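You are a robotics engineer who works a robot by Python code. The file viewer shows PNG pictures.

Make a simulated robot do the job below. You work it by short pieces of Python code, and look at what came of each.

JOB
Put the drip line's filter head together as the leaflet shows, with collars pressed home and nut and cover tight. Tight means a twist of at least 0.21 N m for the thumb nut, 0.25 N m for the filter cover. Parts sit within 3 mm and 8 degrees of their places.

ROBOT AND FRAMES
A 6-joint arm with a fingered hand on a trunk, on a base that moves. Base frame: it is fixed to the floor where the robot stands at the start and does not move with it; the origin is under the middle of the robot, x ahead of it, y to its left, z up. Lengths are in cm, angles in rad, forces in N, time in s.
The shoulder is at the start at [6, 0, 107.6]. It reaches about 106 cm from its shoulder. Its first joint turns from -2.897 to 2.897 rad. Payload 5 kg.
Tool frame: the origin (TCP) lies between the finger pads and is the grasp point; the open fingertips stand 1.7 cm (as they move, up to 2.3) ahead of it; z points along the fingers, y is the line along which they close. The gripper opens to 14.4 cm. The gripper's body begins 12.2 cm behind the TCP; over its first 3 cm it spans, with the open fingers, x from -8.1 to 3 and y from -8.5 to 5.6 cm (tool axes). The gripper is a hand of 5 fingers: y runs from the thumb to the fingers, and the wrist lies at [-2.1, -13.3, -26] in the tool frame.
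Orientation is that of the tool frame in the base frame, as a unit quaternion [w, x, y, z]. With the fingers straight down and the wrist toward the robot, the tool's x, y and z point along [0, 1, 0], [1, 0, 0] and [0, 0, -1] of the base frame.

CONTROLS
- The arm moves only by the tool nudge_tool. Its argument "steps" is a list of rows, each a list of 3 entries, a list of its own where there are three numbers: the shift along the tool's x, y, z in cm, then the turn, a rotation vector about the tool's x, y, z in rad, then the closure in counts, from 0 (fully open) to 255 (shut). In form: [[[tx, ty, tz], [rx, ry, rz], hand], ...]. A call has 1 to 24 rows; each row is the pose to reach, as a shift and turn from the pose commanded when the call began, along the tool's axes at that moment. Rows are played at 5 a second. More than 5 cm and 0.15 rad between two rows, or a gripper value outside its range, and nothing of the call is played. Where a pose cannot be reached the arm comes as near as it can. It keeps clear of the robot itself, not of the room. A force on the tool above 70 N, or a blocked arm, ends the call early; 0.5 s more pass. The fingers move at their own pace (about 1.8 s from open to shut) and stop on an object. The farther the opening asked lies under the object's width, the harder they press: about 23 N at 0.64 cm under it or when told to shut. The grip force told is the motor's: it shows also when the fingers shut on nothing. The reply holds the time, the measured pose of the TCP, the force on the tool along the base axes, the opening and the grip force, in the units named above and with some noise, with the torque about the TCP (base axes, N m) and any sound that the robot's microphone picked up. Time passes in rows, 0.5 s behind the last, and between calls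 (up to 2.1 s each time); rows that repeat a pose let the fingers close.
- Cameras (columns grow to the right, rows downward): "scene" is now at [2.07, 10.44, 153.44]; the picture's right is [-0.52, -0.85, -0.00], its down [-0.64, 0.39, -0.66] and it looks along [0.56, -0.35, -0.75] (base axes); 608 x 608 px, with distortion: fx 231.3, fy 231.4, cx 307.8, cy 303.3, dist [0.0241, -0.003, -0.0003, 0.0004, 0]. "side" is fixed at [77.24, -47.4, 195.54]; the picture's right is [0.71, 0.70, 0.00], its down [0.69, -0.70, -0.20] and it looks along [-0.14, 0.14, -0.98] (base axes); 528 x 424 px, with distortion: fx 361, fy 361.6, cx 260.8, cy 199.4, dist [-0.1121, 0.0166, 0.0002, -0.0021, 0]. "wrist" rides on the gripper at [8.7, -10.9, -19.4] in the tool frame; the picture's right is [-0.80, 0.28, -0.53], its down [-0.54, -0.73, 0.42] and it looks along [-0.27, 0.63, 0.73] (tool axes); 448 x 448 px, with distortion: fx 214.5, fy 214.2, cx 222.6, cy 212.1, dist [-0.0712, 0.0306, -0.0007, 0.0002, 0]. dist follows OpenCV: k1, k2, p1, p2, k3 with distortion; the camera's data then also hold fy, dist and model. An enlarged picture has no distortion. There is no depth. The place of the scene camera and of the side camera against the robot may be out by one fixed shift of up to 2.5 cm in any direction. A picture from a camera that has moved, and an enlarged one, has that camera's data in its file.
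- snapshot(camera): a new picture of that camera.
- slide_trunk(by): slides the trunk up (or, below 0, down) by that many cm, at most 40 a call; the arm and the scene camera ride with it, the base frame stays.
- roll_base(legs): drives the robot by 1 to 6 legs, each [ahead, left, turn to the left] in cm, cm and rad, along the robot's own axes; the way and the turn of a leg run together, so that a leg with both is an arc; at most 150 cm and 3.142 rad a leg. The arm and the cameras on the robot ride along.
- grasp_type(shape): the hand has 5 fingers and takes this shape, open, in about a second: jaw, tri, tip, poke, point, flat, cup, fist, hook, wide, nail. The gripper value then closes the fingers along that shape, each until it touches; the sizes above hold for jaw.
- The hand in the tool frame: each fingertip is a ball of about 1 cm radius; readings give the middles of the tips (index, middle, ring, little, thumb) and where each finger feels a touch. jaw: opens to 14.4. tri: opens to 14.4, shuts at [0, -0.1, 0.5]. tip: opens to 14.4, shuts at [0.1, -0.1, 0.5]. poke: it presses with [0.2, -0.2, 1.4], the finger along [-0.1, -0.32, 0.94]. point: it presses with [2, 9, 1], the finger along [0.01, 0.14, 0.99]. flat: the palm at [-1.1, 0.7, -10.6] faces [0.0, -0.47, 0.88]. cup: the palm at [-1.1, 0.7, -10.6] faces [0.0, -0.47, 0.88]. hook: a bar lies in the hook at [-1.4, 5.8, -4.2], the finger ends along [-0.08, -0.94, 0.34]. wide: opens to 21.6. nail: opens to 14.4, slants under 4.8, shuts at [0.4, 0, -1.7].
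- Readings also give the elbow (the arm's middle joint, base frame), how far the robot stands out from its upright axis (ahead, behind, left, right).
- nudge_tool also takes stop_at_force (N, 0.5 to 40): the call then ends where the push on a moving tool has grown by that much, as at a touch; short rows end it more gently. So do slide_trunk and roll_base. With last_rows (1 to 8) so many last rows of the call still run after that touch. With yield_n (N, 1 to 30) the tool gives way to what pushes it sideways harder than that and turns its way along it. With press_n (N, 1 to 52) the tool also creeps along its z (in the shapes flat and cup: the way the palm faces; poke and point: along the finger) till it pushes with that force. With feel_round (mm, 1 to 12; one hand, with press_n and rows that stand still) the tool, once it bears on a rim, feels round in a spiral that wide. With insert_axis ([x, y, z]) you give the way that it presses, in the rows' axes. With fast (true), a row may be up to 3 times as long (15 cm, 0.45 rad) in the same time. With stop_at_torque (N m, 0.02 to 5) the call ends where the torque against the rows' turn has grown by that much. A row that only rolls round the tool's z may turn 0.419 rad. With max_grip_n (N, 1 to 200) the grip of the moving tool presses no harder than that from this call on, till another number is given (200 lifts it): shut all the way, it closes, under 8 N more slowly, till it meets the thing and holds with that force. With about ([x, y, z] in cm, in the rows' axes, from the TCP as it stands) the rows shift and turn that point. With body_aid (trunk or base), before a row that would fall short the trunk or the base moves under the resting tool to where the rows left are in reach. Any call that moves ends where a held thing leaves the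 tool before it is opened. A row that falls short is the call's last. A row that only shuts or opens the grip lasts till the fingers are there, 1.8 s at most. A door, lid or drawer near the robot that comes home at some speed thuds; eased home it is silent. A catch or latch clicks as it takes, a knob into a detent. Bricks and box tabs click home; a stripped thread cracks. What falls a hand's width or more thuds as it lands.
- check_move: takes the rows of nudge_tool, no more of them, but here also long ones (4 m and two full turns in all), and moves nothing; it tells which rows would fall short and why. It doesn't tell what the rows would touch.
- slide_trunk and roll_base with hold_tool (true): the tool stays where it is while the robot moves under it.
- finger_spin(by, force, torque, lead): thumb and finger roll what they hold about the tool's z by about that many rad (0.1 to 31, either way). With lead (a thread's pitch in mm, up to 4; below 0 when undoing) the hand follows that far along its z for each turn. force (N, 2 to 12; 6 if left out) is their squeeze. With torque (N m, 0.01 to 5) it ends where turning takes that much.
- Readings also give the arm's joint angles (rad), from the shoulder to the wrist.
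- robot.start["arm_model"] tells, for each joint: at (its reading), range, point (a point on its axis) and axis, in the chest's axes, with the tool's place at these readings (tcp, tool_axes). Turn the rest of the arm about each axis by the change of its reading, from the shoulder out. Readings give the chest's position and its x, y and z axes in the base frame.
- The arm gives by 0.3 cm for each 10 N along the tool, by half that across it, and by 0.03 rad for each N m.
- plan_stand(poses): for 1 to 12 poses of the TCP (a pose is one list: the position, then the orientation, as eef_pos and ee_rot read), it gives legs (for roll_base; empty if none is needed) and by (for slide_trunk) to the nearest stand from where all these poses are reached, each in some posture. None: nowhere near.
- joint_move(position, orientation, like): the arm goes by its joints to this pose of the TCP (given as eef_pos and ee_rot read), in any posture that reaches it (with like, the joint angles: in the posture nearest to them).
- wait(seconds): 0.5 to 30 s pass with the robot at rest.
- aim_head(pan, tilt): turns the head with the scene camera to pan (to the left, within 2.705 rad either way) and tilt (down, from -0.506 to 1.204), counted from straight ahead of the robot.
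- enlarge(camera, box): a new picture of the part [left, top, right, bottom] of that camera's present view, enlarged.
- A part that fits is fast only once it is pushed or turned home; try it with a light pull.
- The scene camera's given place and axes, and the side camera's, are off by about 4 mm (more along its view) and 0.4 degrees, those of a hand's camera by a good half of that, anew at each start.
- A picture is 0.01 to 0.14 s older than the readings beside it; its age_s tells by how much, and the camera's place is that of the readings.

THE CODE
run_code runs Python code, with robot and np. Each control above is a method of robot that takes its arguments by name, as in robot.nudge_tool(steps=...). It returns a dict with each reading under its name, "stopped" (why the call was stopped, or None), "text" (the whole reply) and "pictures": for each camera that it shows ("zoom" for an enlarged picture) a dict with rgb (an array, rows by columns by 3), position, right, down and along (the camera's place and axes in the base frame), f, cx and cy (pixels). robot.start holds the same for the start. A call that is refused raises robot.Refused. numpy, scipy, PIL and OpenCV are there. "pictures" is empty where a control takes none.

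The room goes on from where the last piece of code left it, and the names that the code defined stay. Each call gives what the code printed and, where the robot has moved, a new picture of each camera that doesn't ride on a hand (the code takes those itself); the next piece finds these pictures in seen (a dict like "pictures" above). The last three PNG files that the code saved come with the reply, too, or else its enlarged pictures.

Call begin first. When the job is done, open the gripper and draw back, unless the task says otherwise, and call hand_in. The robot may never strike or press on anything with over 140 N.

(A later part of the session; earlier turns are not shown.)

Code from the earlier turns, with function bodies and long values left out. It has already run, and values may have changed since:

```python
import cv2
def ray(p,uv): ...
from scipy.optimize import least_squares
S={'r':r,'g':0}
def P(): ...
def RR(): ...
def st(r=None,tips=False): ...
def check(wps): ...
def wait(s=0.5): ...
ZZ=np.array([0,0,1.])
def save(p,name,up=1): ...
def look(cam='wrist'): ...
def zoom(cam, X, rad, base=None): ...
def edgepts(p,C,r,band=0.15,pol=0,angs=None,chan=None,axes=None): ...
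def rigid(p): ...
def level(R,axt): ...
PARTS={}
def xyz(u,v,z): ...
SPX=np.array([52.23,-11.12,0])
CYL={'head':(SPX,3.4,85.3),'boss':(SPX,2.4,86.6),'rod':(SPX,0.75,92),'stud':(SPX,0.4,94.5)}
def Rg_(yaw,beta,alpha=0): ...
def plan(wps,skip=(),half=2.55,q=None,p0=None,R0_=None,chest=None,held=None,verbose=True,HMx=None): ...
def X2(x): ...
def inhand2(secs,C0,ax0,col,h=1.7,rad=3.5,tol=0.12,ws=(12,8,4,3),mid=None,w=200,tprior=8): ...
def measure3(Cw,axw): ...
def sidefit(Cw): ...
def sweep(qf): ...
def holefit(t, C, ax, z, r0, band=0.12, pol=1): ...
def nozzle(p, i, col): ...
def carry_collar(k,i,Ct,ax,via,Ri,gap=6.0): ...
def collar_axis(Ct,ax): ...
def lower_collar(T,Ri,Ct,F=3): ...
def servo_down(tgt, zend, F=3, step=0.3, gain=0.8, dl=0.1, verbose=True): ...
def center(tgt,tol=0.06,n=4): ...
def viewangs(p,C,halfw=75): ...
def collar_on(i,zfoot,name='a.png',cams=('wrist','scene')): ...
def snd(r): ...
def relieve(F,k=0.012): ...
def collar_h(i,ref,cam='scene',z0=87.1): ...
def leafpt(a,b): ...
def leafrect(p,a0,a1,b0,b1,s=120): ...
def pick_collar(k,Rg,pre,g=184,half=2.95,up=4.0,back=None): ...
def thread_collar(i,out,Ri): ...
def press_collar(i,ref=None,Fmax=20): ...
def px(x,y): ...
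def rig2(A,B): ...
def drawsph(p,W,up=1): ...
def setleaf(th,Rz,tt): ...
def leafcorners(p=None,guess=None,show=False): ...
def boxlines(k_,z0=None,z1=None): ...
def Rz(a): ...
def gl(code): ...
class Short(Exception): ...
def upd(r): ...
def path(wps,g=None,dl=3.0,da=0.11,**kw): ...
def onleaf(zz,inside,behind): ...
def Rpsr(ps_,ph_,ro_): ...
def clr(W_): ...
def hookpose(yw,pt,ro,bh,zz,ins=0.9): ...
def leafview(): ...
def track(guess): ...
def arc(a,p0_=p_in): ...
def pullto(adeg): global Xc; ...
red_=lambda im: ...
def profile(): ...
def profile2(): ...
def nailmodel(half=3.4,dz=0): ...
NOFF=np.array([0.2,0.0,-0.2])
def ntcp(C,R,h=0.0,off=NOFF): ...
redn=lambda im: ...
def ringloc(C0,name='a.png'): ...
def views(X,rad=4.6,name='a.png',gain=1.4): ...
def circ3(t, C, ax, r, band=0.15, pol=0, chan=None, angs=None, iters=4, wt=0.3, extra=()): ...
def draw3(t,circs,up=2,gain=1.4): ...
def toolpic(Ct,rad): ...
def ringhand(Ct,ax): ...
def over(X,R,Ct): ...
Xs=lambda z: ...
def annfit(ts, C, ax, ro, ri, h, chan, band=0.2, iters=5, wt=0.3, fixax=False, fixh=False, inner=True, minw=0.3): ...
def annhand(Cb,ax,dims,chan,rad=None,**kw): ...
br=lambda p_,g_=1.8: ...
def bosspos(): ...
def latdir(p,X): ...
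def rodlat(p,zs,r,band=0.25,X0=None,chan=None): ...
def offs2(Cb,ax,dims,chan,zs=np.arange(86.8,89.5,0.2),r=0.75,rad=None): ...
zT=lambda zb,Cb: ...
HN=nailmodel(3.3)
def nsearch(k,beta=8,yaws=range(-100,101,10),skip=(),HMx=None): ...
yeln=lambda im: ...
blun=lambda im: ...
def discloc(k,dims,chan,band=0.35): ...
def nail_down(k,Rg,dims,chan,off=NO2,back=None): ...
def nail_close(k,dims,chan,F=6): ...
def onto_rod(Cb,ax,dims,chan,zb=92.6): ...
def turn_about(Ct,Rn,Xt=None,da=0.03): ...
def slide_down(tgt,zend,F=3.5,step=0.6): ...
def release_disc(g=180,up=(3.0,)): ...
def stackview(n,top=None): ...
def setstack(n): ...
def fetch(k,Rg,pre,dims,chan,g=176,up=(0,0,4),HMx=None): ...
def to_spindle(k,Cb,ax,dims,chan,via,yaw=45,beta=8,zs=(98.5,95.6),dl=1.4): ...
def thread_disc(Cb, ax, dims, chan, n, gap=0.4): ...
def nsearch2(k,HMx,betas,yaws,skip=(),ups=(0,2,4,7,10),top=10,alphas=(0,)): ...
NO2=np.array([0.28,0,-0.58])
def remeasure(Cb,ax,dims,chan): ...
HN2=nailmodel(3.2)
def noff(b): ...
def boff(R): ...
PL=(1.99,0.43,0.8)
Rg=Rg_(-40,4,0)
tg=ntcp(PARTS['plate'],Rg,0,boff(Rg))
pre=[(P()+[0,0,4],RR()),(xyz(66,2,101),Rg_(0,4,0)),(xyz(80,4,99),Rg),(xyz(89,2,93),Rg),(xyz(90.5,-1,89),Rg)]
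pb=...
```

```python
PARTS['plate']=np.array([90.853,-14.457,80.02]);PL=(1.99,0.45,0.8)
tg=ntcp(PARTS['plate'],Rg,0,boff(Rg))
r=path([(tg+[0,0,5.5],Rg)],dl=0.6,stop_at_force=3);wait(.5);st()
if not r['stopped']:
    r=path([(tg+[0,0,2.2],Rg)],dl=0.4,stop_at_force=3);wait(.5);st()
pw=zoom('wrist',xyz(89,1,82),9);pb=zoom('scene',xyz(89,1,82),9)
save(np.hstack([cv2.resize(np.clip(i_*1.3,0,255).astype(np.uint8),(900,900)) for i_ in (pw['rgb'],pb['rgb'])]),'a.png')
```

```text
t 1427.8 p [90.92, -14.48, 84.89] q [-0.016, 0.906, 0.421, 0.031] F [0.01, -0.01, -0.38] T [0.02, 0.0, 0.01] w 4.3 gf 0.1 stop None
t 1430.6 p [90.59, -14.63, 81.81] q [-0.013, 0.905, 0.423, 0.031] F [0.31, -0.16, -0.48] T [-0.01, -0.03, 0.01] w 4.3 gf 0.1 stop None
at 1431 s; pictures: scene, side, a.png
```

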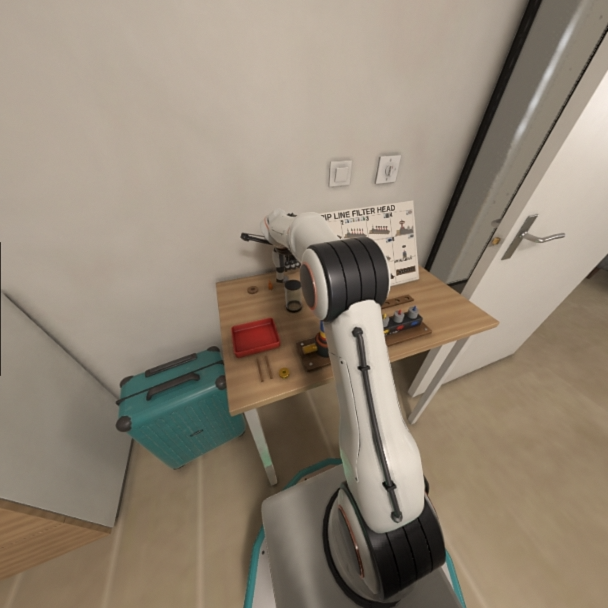

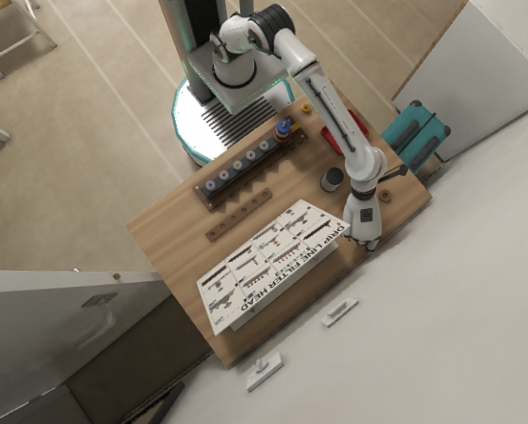

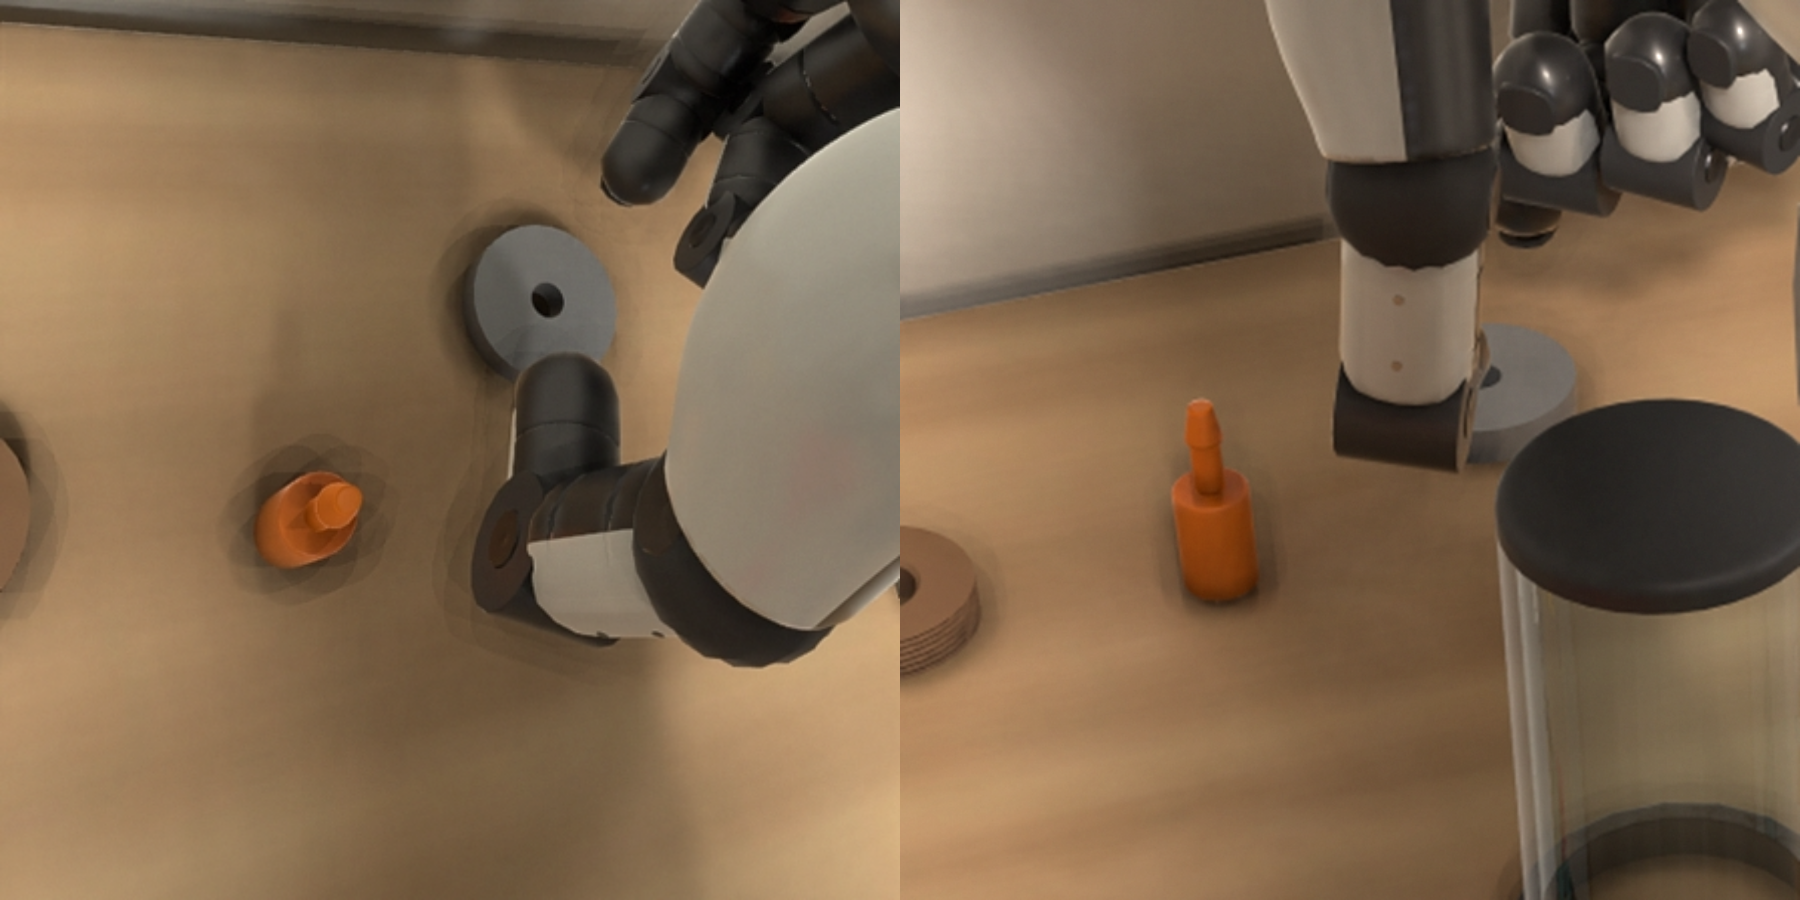

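```python
ok=nail_down('plate',Rg,PL,blun,off=boff(Rg));print(ok);st(tips=True)
if ok: Cb,ax=nail_close('plate',PL,blun,F=6)
```

```text
loc [ 90.944 -14.422  80.02 ] (0.005, 73, 1.0)
loc [ 91.095 -14.522  80.02 ] (0.006, 71, 1.0)
down: z-tg -0.09 [-0.95, 0.29, 3.65] [[0.71, 2.61, -0.44], None, None, None, None] [-0.048  0.23 ]
True
t 1439.5 p [90.95, -14.41, 79.42] q [-0.013, 0.905, 0.424, 0.033] F [-0.95, 0.29, 3.65] T [-0.04, -0.09, 0.0] w 4.08 gf 0.0 stop None
    {'touch': [[0.71, 2.61, -0.44], None, None, None, None]}
    tips [[0.18, 3.12, -1.59], [-1.19, -0.48, -6.76], [-3.53, -0.96, -7.89], [-5.16, -1.16, -8.71], [0.19, -3.21, -1.69]] J [0.023, 0.555, 0.0, 1.365, -0.646, 0.775, 0.641]
t 1442.2 p [90.87, -14.56, 79.37] q [-0.012, 0.905, 0.424, 0.032] F [0.58, -0.71, 3.22] T [0.0, -0.04, -0.02] w 3.47 gf 6.1 stop None
    {'touch': [[0.44, 2.11, -1.08], None, None, None, [0.3, -1.98, -1.4]]}
    tips [[0.33, 2.74, -1.61], [-1.22, -0.24, -8.34], [-3.52, -0.63, -9.31], [-5.18, -0.79, -10.0], [0.28, -2.84, -1.76]] J [0.023, 0.555, 0.0, 1.365, -0.644, 0.775, 0.637]
bottom in tool [ 0.103  0.035 -0.645] [ 0.066  0.01  -0.998] tilt 0.3 (0.004, 61, 1.0)
t 1444.4 p [90.94, -14.48, 80.53] q [-0.013, 0.905, 0.424, 0.032] F [-0.04, -0.25, -0.37] T [0.02, -0.01, 0.01] w 3.17 gf 3.1 stop None
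    {'touch': [[-0.17, 1.88, -0.75], None, None, None, [-0.21, -2.01, -0.71]]}
bottom in tool [ 0.358 -0.29  -1.054] [-0.059  0.057 -0.997] tilt 7.9 (0.017, 64, 0.69)
at 1444 s; pictures: scene, side, a.png
```

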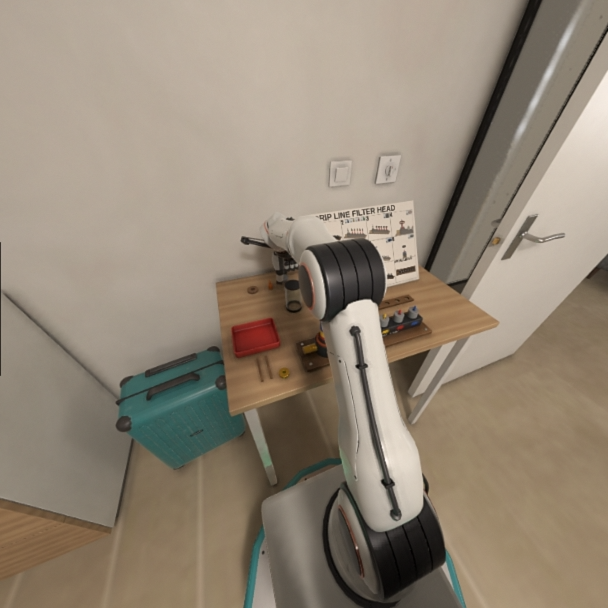

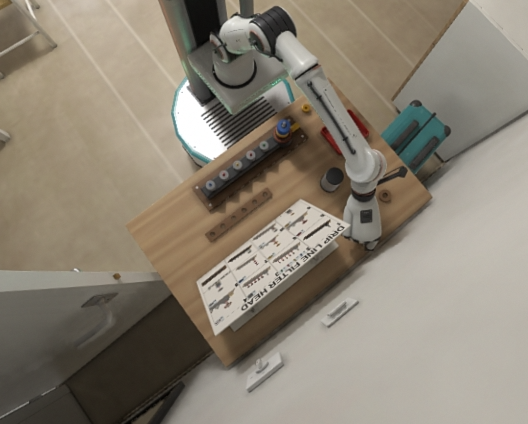

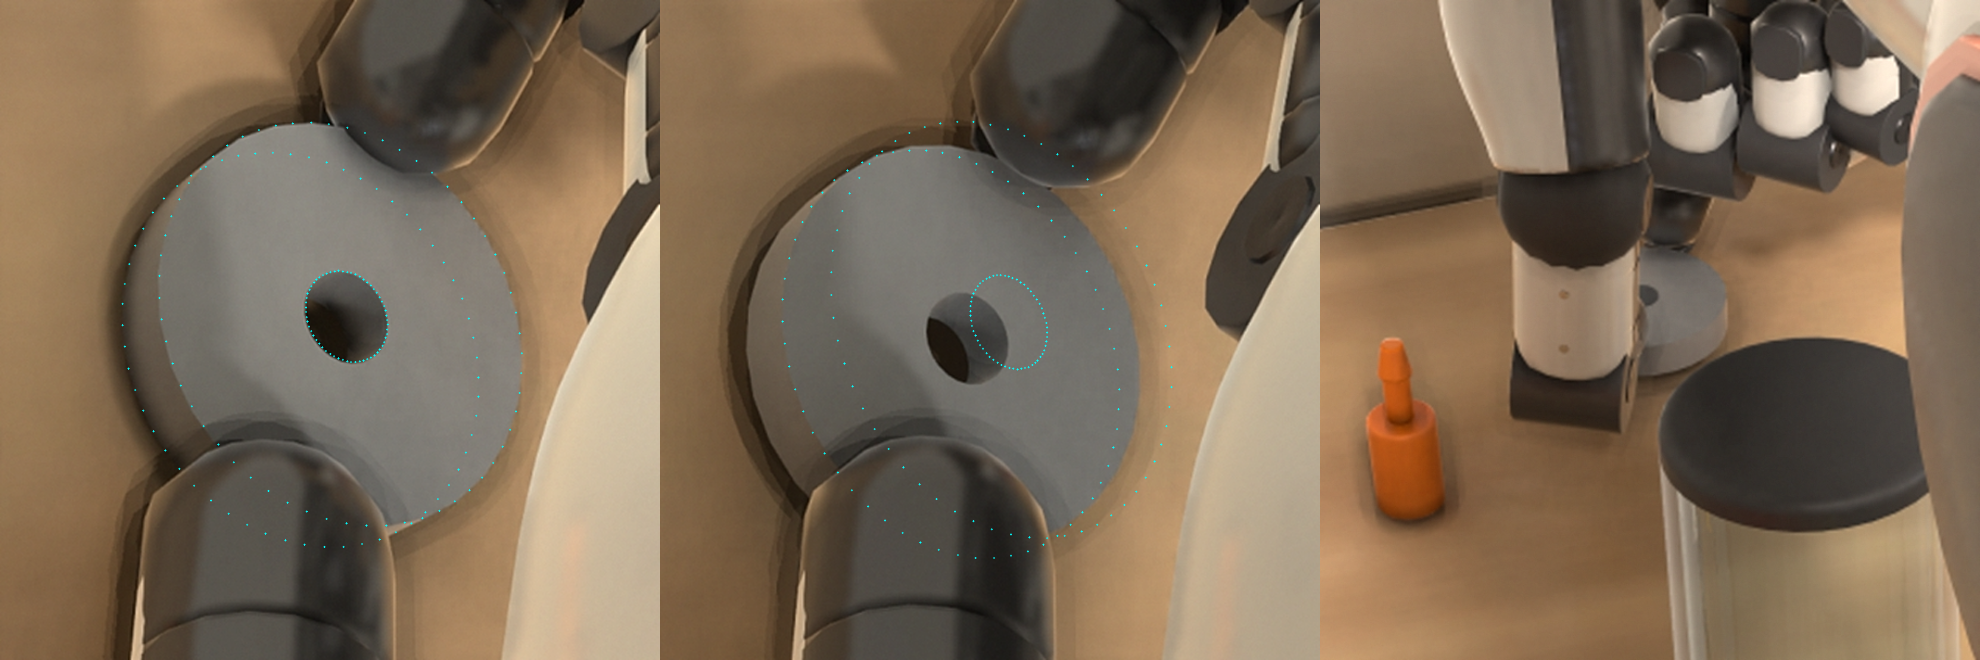

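```python
Cb,ax,ok=remeasure(np.array([0.15,0,0.1]),np.array([0.06,0,-1.]),PL,blun);print(P()+RR()@Cb,RR()@ax)
im0=S['im'];wait(2);st(tips=True)
Cb,ax,ok=remeasure(Cb,ax,PL,blun);print(P()+RR()@Cb,RR()@ax)
save(np.hstack([cv2.resize(i_,(800,800)) for i_ in (im0,S['im'])]),'a.png')
```

```text
bottom in tool [ 0.2   -0.084 -0.136] [ 0.043 -0.002 -0.999] tilt 1.5 (0.005, 96, 1.0)
[ 90.997 -14.28   80.679] [-0.021 -0.017  1.   ]
t 1446.4 p [90.94, -14.48, 80.53] q [-0.013, 0.905, 0.424, 0.032] F [0.02, 0.19, -0.47] T [-0.03, 0.02, -0.04] w 3.17 gf 3.0 stop None
    {'touch': [[-0.24, 1.91, -0.64], None, None, None, [-0.09, -1.97, -0.69]]}
    tips [[0.29, 2.65, -1.68], [-1.21, -0.49, -7.59], [-3.55, -0.81, -8.7], [-5.24, -0.96, -9.52], [0.28, -2.84, -1.76]] J [0.023, 0.546, 0.0, 1.349, -0.637, 0.805, 0.611]
bottom in tool [ 0.194 -0.07  -0.112] [ 0.043 -0.003 -0.999] tilt 1.5 (0.005, 96, 1.0)
[ 91.004 -14.292  80.655] [-0.021 -0.016  1.   ]
at 1446 s; pictures: scene, side, a.png
```

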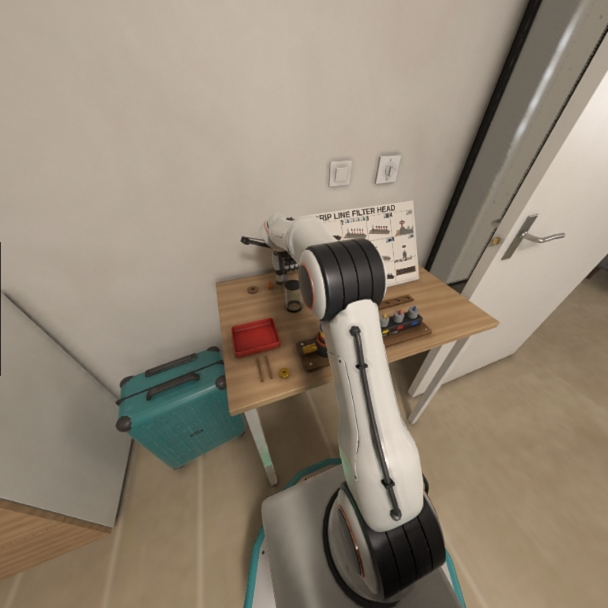

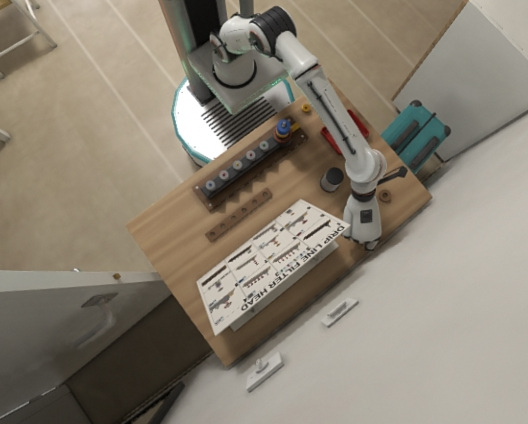

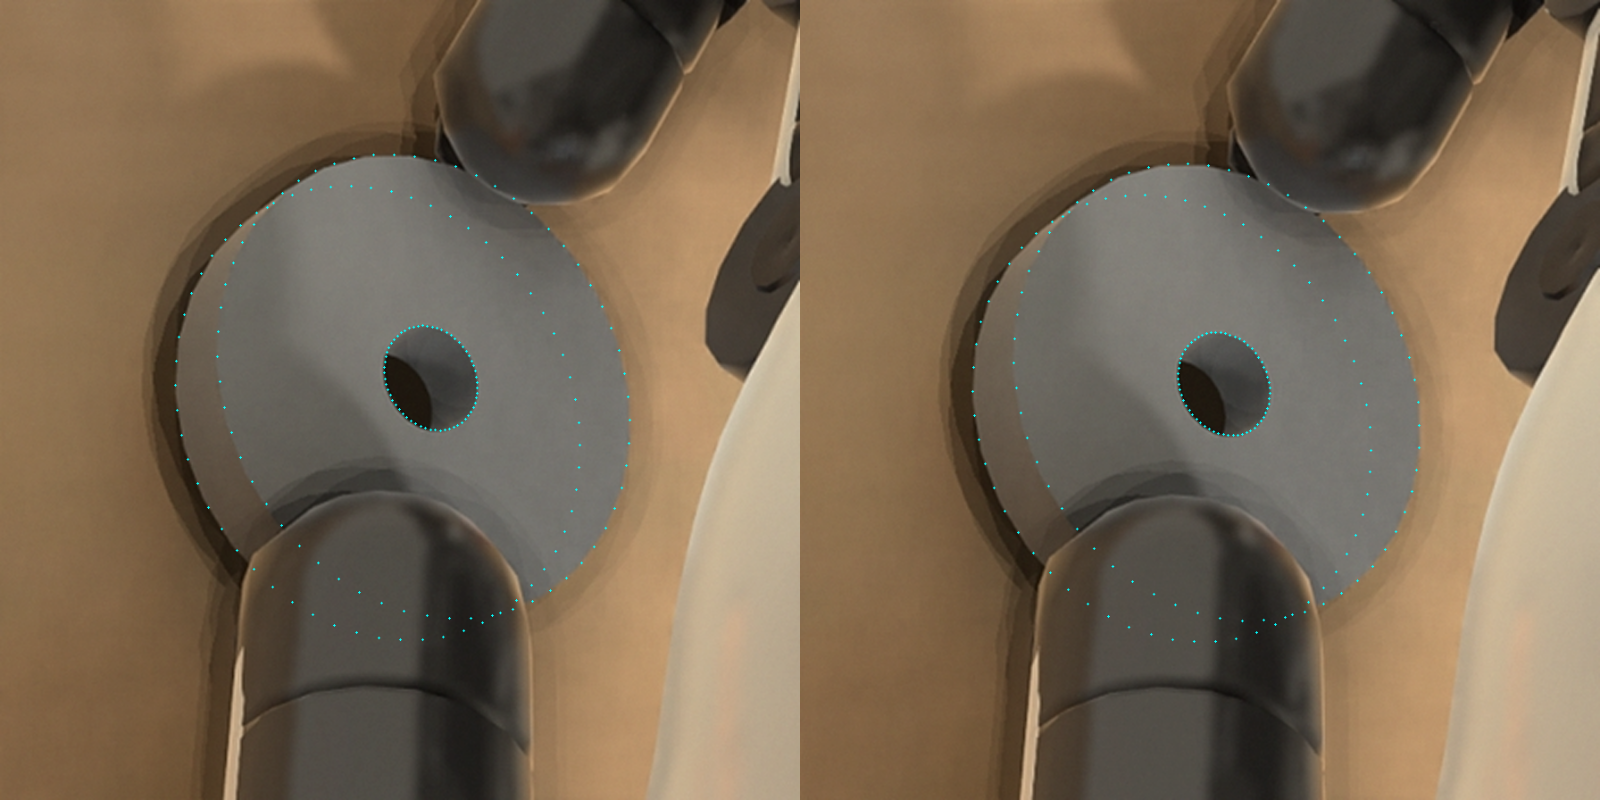

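```python
for i in range(3):
    wait(3.5);Cb,ax,ok=remeasure(Cb,ax,PL,blun);print(S['r']['t'] if 't' in S['r'] else '',S['r'].get('touch'))
st()
```

```text
bottom in tool [ 0.194 -0.073 -0.115] [ 0.045 -0.002 -0.999] tilt 1.4 (0.005, 96, 1.0)
 [[-0.22, 1.9, -0.73], None, None, None, [-0.03, -1.98, -0.72]]
bottom in tool [ 0.194 -0.074 -0.115] [ 0.045 -0.002 -0.999] tilt 1.4 (0.005, 96, 1.0)
 [[-0.25, 1.87, -0.69], None, None, None, [-0.12, -2.05, -0.7]]
bottom in tool [ 0.195 -0.076 -0.119] [ 0.046 -0.003 -0.999] tilt 1.4 (0.005, 96, 0.99)
 [[-0.19, 1.88, -0.69], None, None, None, [-0.24, -1.94, -0.69]]
t 1456.9 p [90.94, -14.48, 80.53] q [-0.013, 0.905, 0.424, 0.032] F [0.01, -0.06, -0.06] T [0.0, -0.01, -0.03] w 3.17 gf 3.5 stop None
    {'touch': [[-0.19, 1.88, -0.69], None, None, None, [-0.24, -1.94, -0.69]]}
at 1457 s; pictures: scene, side, 2261_zoom.png, 2264_zoom.png, 2267_zoom.png
```

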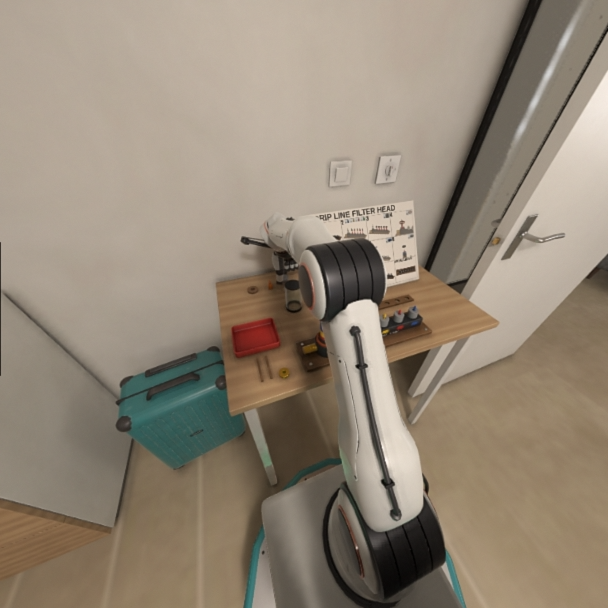

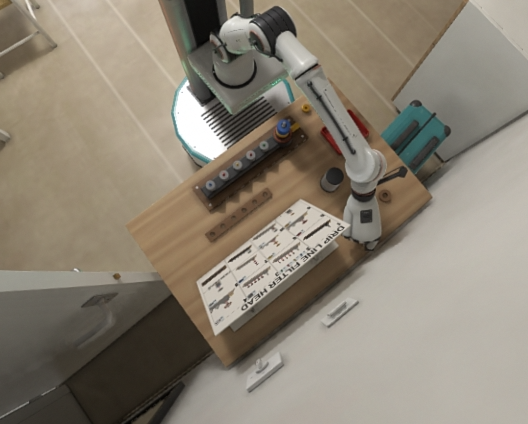

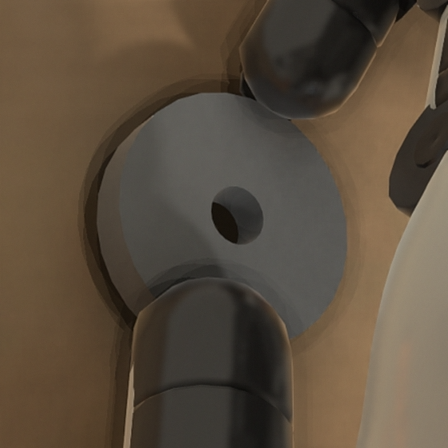

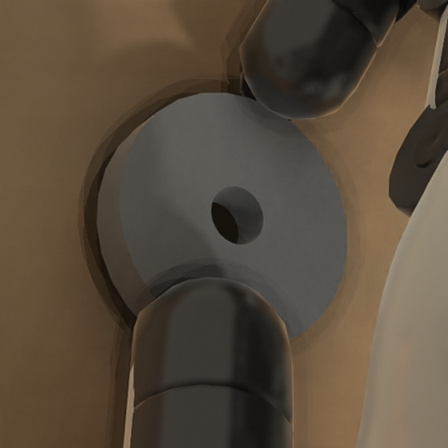

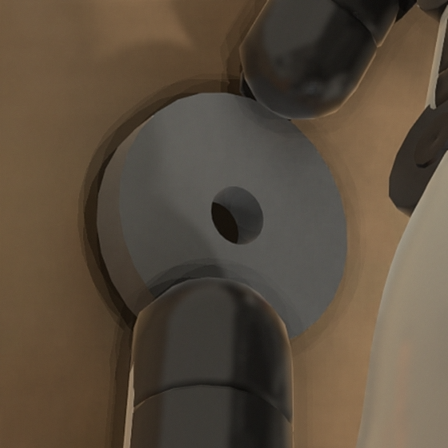

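```python
CYL.pop('plate',None)
HH=np.vstack([nailmodel(2.8),[np.r_[Cb+ax*0.4,0.5]]])
R1=RR();w1=[(xyz(87.5,-3.2,81.3),R1)]
Ri=level(Rg_(45,4,0),ax)
w2=[(xyz(85,-2,86),R1),(xyz(83,-2,93),Rg_(-30,3,0)),(xyz(75,-7,96),Rg_(-5,3,0)),(xyz(64,-6,97.5),Rg_(22,3,0)),(over(Xs(97),Ri,Cb),Ri)]
print(plan(w1+w2,HMx=HH,skip=('table',)))
r=path(w1,dl=0.5,stop_at_force=4);wait(1);st();Cb,ax,ok=remeasure(Cb,ax,PL,blun)
```

```text
0 ok  err 0.0 step 0.07 J6 0.74 marg 1.03 hand [('table', 1.4), ('leaflet', 1.5), ('orange', 2.2)] arm [('leaflet', 8.9), ('cover', 9.9)] [ 0.04  0.41  1.54 -0.64  0.74  0.65]
1 ok  err 0.0 step 0.04 J6 0.77 marg 1.00 hand [('leaflet', 0.7), ('cover', 1.8), ('table', 3.4)] arm [('leaflet', 11.8), ('cover', 12.0)] [ 0.02  0.31  1.56 -0.64  0.83  0.6 ]
2 BAD err 0.0 step 0.10 J6 0.85 marg 1.01 hand [('leaflet', 0.5), ('cover', 1.2), ('orange', 6.8)] arm [('leaflet', 15.4), ('cover', 16.9)] [ 0.05  0.22  1.51 -0.47  0.93  0.22]
3 BAD err 0.0 step 0.16 J6 0.90 marg 0.93 hand [('leaflet', 0.4), ('cover', 4.5), ('gus1', 5.5)] arm [('leaflet', 18.6), ('table', 19.9)] [ 0.3   0.05  1.63  0.05  1.02 -0.73]
4 ok  err 0.0 step 0.14 J6 1.07 marg 0.80 hand [('leaflet', 4.8), ('gus1', 6.5), ('cover', 6.9)] arm [('table', 19.9), ('stud', 22.6)] [ 0.46 -0.1   1.76  0.2   1.4  -1.5 ]
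5 ok  err 0.0 step 0.10 J6 1.46 marg 0.66 hand [('stud', 2.4), ('rod', 4.9), ('stack', 5.0)] arm [('table', 19.9), ('plateB', 23.3)] [ 0.56 -0.24  1.91  0.1   1.77 -2.08]
False
t 1460.3 p [86.38, -14.6, 81.26] q [-0.013, 0.905, 0.424, 0.032] F [-0.05, 0.16, -0.05] T [0.0, -0.02, 0.01] w 3.15 gf 3.5 stop None
    {'touch': [[-0.1, 1.93, -0.76], None, None, None, [-0.15, -2.04, -0.69]]}
bottom in tool [ 0.179 -0.062 -0.093] [ 0.053 -0.002 -0.999] tilt 1.0 (0.006, 98, 0.99)
at 1460 s; pictures: scene, side, 2273_zoom.png
```

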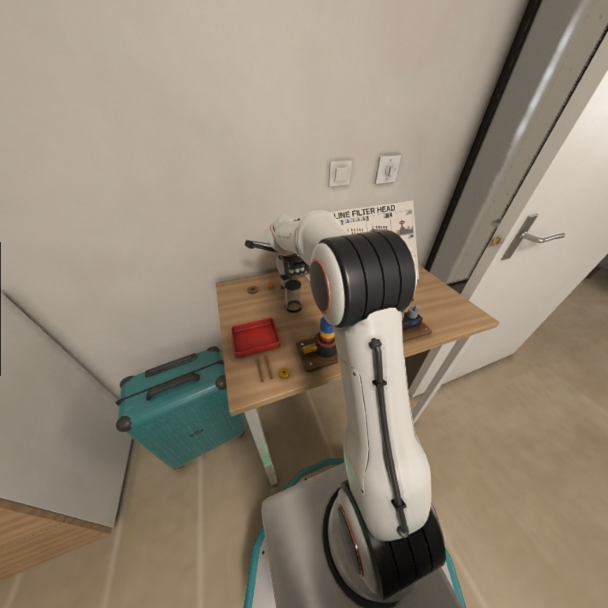

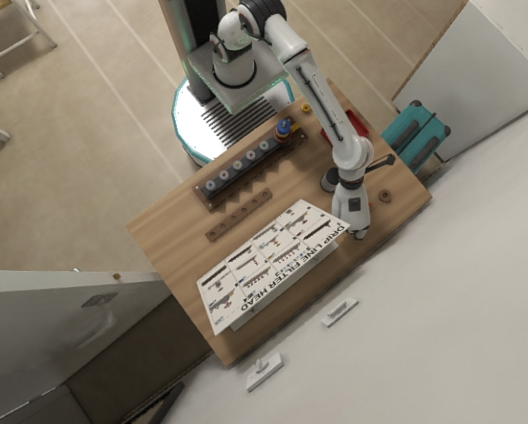

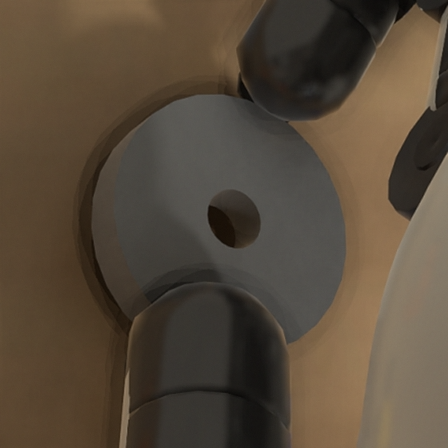

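```python
Ri=level(Rg_(45,4,0),ax)
w2=[(xyz(87,-1.8,85),R1),(xyz(86,0,92.5),R1),(xyz(81,3,94.5),Rg_(-30,3,0)),(xyz(74,4.5,95),Rg_(-10,3,0)),(xyz(63,1,97.5),Rg_(20,3,0)),(over(Xs(97),Ri,Cb),Ri)]
if plan(w2,HMx=HH,skip=('table',)):
    r=path(w2[:2],dl=0.7,stop_at_force=4);wait(.5);st();Cb,ax,ok=remeasure(Cb,ax,PL,blun)
    if not r['stopped'] and Cb[2]<0.05:
        r=path(w2[2:],dl=1.0,da=0.04);wait(1);st();Cb,ax,ok=remeasure(Cb,ax,PL,blun)
    views(P()+RR()@Cb+[0,0,-1.5],4.5)
```

```text
0 ok  err 0.0 step 0.03 J6 0.77 marg 1.04 hand [('leaflet', 1.5), ('table', 3.1), ('cover', 3.7)] arm [('leaflet', 11.2), ('cover', 11.6)] [ 0.01  0.37  1.5  -0.64  0.83  0.6 ]
1 ok  err 0.0 step 0.05 J6 0.88 marg 1.09 hand [('leaflet', 1.7), ('cover', 3.7), ('orange', 5.1)] arm [('leaflet', 14.2), ('cover', 16.0)] [-0.02  0.31  1.4  -0.66  1.02  0.5 ]
2 ok  err 0.0 step 0.05 J6 0.99 marg 1.02 hand [('leaflet', 3.3), ('cover', 5.9), ('wall', 8.7)] arm [('leaflet', 19.0), ('table', 20.0)] [-0.04  0.16  1.55 -0.56  0.99  0.32]
3 ok  err 0.0 step 0.12 J6 0.90 marg 0.81 hand [('cover', 5.7), ('leaflet', 7.0), ('orange', 12.0)] arm [('table', 20.0), ('stud', 21.0)] [ 0.03 -0.04  1.76 -0.19  0.9  -0.22]
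4 ok  err 0.0 step 0.16 J6 0.92 marg 0.70 hand [('stud', 6.0), ('cover', 6.2), ('stack', 7.6)] arm [('table', 20.0), ('stud', 20.8)] [ 0.3  -0.21  1.87  0.18  1.27 -1.27]
5 ok  err 0.0 step 0.14 J6 1.35 marg 0.66 hand [('stud', 2.4), ('rod', 4.9), ('stack', 5.1)] arm [('table', 20.0), ('stud', 22.5)] [ 0.56 -0.23  1.9   0.1   1.78 -2.08]
t 1466.0 p [85.25, -11.34, 92.39] q [-0.013, 0.905, 0.424, 0.032] F [0.0, 0.35, -0.6] T [0.02, -0.04, -0.02] w 3.15 gf 3.0 stop None
    {'touch': [[-0.11, 1.89, -0.66], None, None, None, [-0.22, -2.03, -0.68]]}
bottom in tool [0.016 0.164 0.253] [ 0.08  -0.057 -0.995] tilt 3.5 (0.012, 103, 0.91)
at 1466 s; pictures: scene, side, a.png
```

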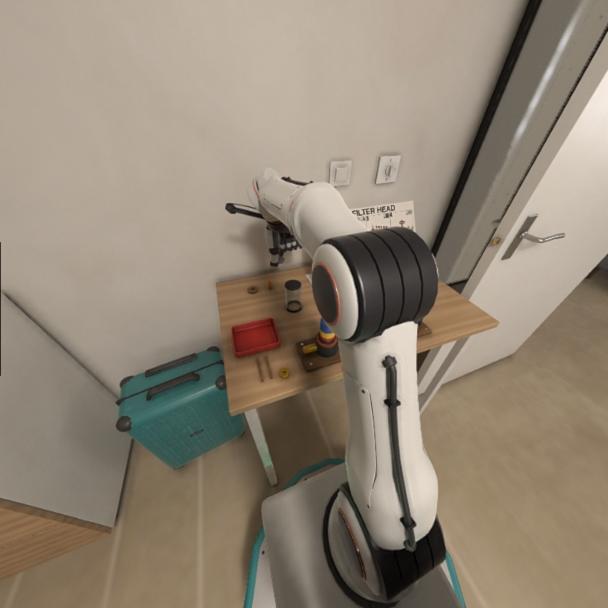

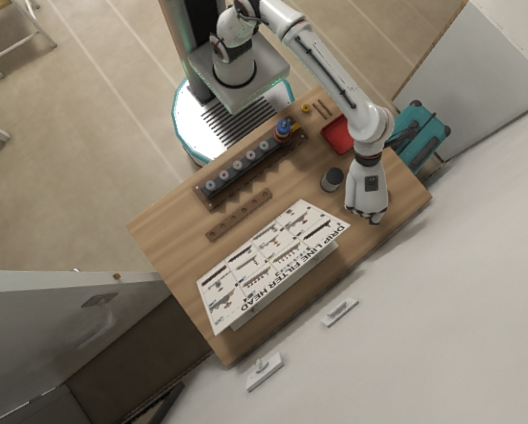

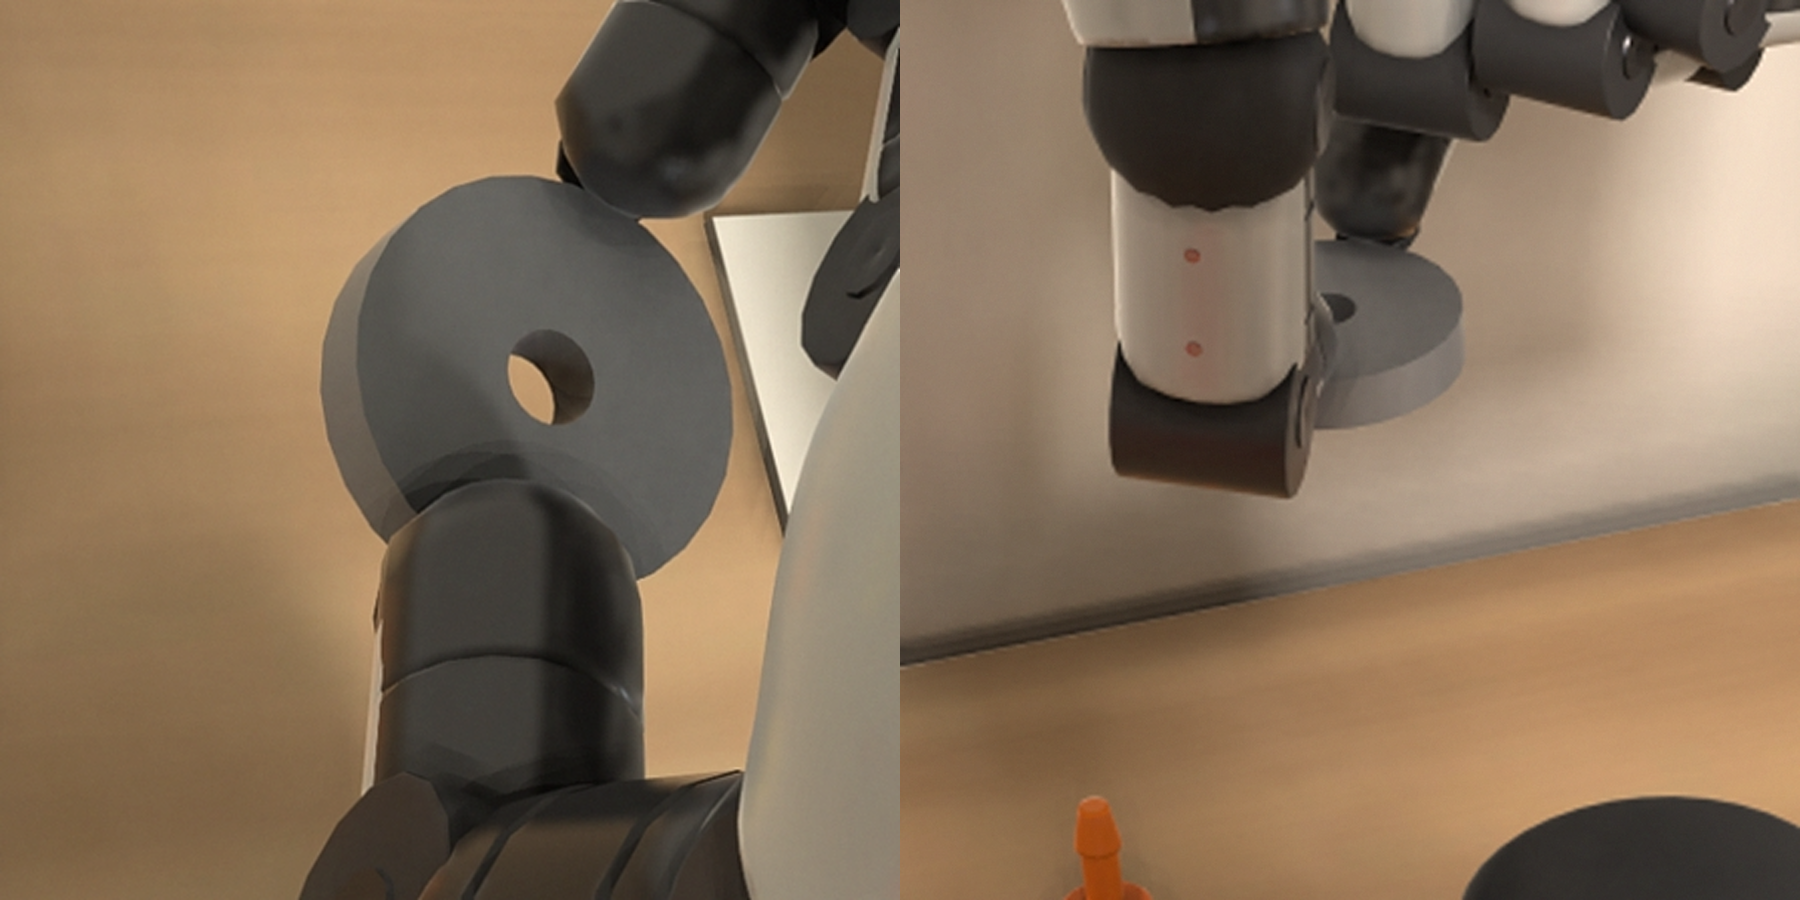

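```python
dark=lambda im:-im.astype(float).sum(-1)/400
Cb2,ax2,ok=remeasure(np.array([0.18,-0.06,-0.09]),np.array([0.053,0,-0.999]),PL,dark);save(S['im'],'a.png')
```

```text
bottom in tool [0.116 0.015 0.037] [ 0.07  -0.02  -0.997] tilt 1.4 (0.005, 99, 0.99)
at 1466 s; pictures: a.png
```

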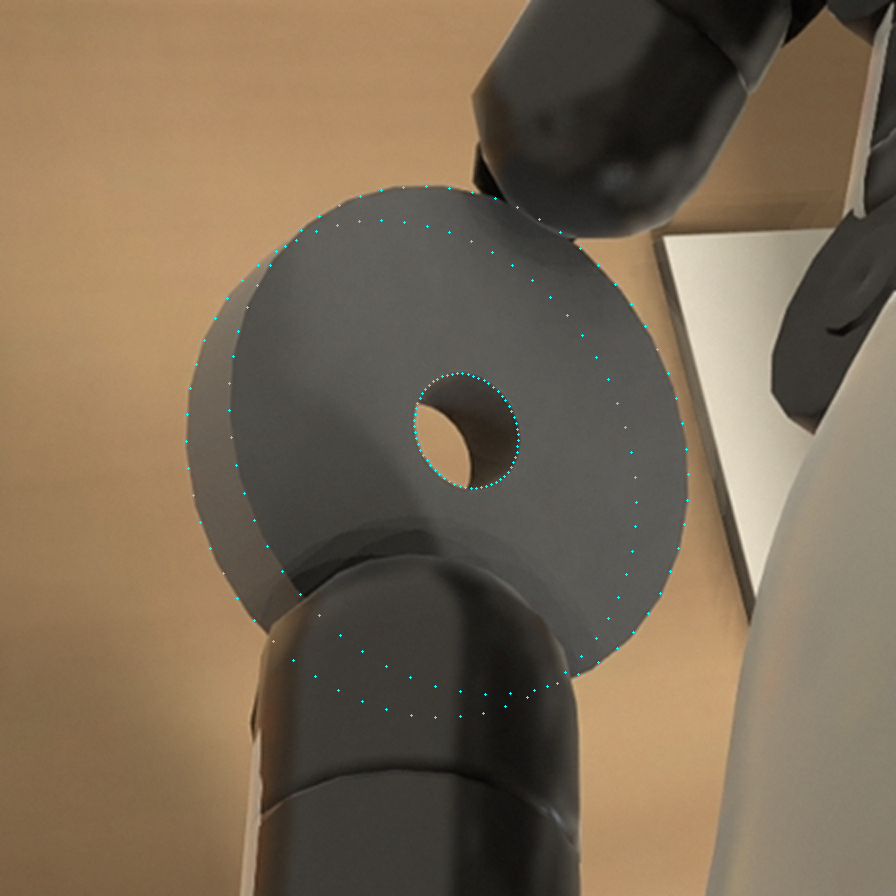

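```python
Cb=np.array([0.15,-0.03,-0.04]);ax=np.array([0.06,-0.01,-0.998]);ax/=np.linalg.norm(ax)
Ri=level(Rg_(45,4,0),ax);w2[-1]=(over(Xs(97),Ri,Cb),Ri)
r=path(w2[2:],dl=1.0,da=0.04);wait(1);st()
Cb2,ax2,ok=remeasure(Cb,ax,PL,dark)
views(P()+RR()@Cb+[0,0,-1.5],4.5)
```

```text
t 1476.8 p [52.23, -11.03, 97.17] q [-0.032, 0.381, 0.924, 0.009] F [-0.25, 0.06, -0.07] T [-0.01, 0.01, -0.01] w 3.15 gf 2.5 stop None
    {'touch': [[-0.11, 1.87, -0.7], None, None, None, [0.03, -1.99, -0.73]]}
bottom in tool [0.1   0.019 0.064] [ 0.093 -0.034 -0.995] tilt 2.2 (0.006, 109, 0.83)
at 1477 s; pictures: scene, side, a.png
```

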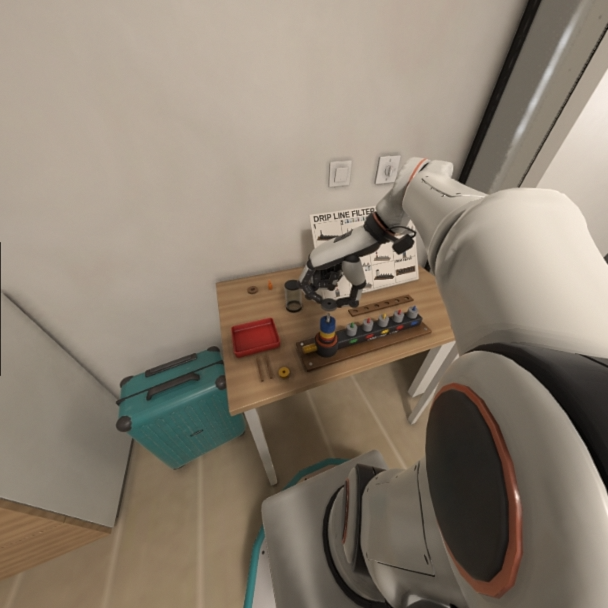

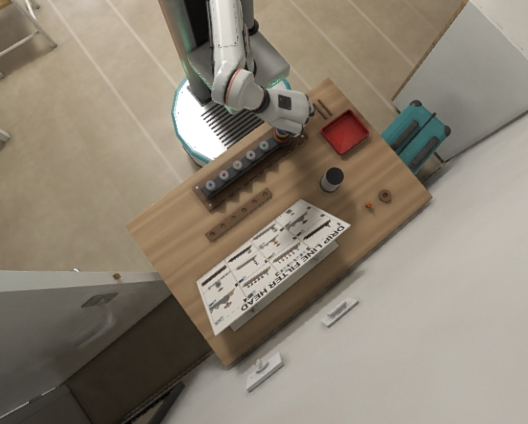

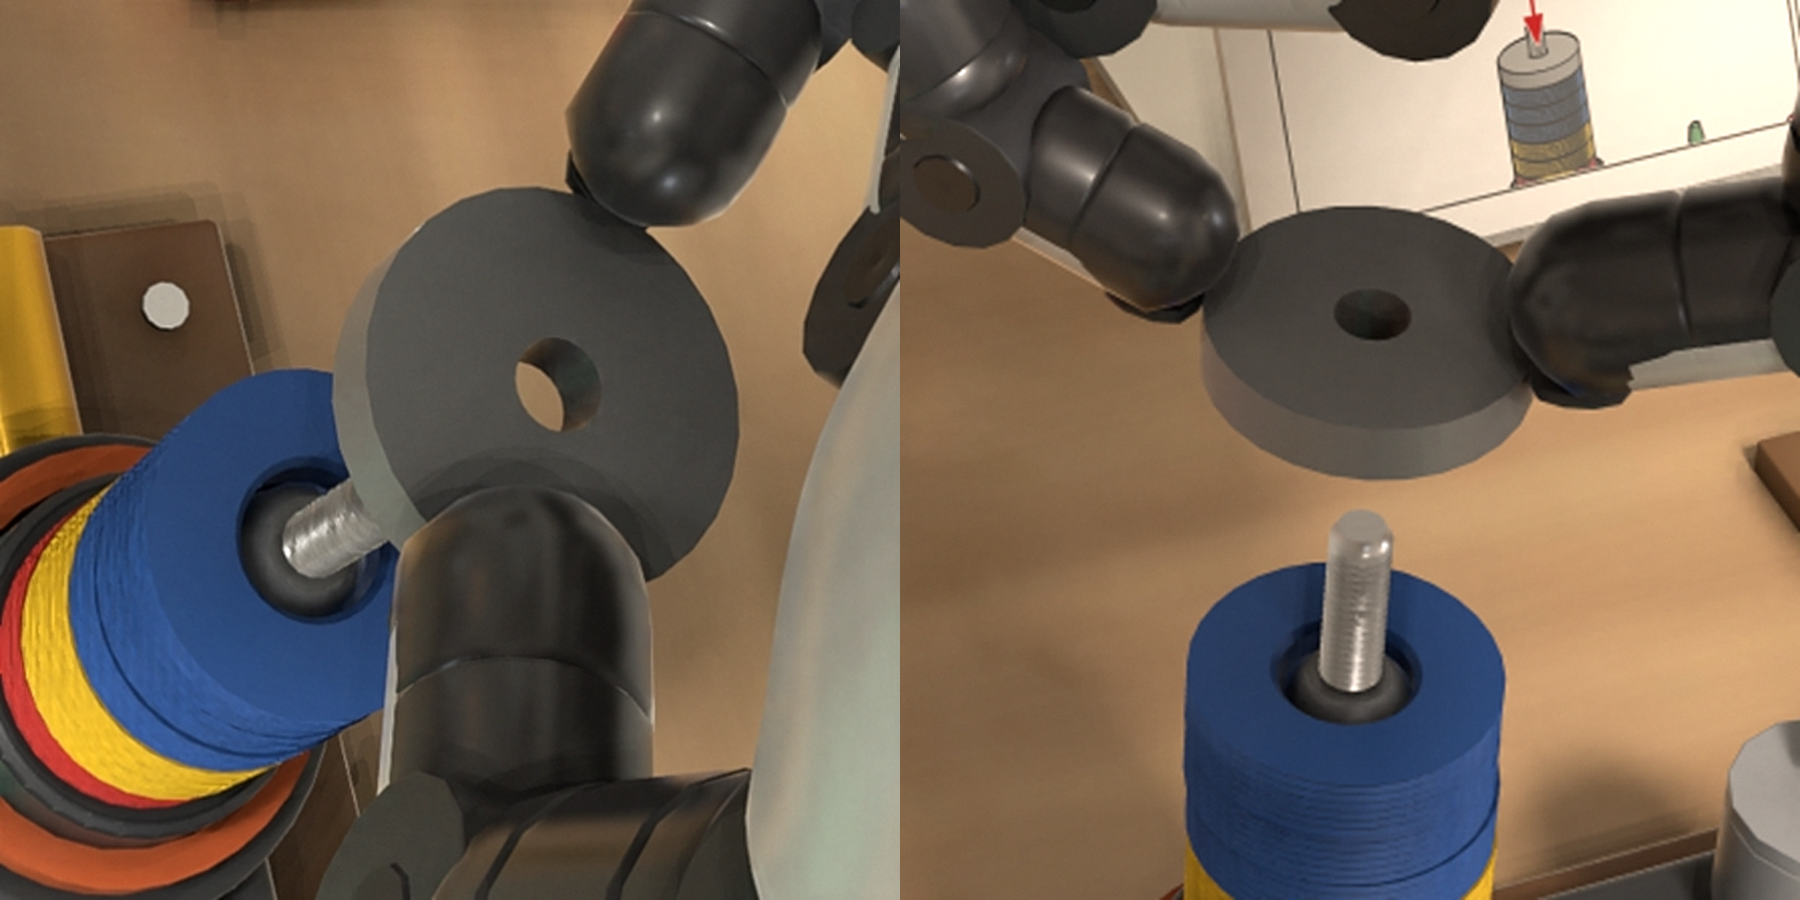

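```python
def holefit(p,Ctop,axw,ri,band=0.15,pol=0):
    # centre of the top rim of the hole, in the plane through Ctop
    C=np.array(Ctop,float);e1=np.cross([0,1.,0],axw);e1/=np.linalg.norm(e1);e2=np.cross(axw,e1);o=np.array(p['position'])
    for it in range(4):
        e=edgepts(p,C,ri,band if it<2 else 0.08,pol,np.arange(0,360,6),None,axes=(e1,e2));D=np.array([ray(p,u)[1] for u in e]);X=o+D*(((C-o)@axw)/(D@axw))[:,None]
        a=(X-C)@e1;b=(X-C)@e2;s=least_squares(lambda x:np.hypot(a-x[0],b-x[1])-x[2],[0,0,ri],loss='cauchy',f_scale=0.01);C=C+s.x[0]*e1+s.x[1]*e2
    return C,s.x[2],round(float(np.median(np.abs(s.fun))),3),len(e)
def plate_offs(Cb,ax,zw=np.arange(92.2,92.8,0.1),zsn=np.arange(92.4,93.9,0.15)):
    Cw=P()+RR()@Cb;aw=RR()@ax;A=[];b=[];ims=[];out={}
    for cam,zs in (('wrist',zw),('scene',zsn)):
        p=zoom(cam,(Cw+Xs(93.5))/2,3.6);p=rigid(p) if cam=='wrist' else p
        C_,a_,e=annfit(p,Cw,aw,*PL,dark,wt=1.0,inner=(cam=='wrist'));Ch,rh,er,n=holefit(p,C_+a_*PL[2],a_,PL[1])
        if zs is None: l=latdir(p,SPX);m=S['m_'+cam];hw=sd=0;zs=[92.2,92.3]
        else: m,hw,sd,l=rodlat(p,zs,0.39,band=0.2);S['m_'+cam]=m
        d1=(C_-SPX)@l-m;d2=(Ch-aw*PL[2]-SPX)@l-m;A.append(l[:2]);b.append(d2);out[cam]=(C_,a_,Ch,p)
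        print(' ',cam,'lat outer %.3f hole %.3f'%(d1,d2),'dir',l[:2].round(2),'stud %.3f hw %.3f sd %.3f'%(m,hw,sd),'C',C_,'tilt',a_[:2].round(3),e,'hole r %.3f'%rh,er,n)
        ims.append(cv2.resize(draw3(p,[(C_,a_,PL[0]),(C_+a_*PL[2],a_,PL[0]),(Ch,a_,rh)]+[(np.r_[SPX[:2],z]+m*l,ZZ,0.39) for z in (zs[0],zs[-1],94.45)],gain=1.5),(950,950)))
    S['im']=np.hstack(ims);S['po']=out;d=np.linalg.solve(np.array(A),np.array(b));print('  offset',d,'by hand',(Cw-SPX)[:2]);return d
d=plate_offs(Cb2,ax2);save(S['im'],'a.png')
```

```text
wrist lat outer 0.049 hole 0.050 dir [-0.17  0.99] stud 0.136 hw 0.406 sd 0.003 C [ 52.171 -10.943  97.113] tilt [-0.039  0.001] (0.005, 103, 0.84) hole r 0.454 0.004 51
  scene lat outer 0.079 hole 0.082 dir [0.56 0.83] stud -0.024 hw 0.394 sd 0.004 C [ 52.268 -11.079  96.968] tilt [-0.028 -0.004] (0.005, 68, 0.99) hole r 0.454 0.003 60
  offset [0.056 0.06 ] by hand [-0.061  0.176]
at 1477 s; pictures: a.png
```

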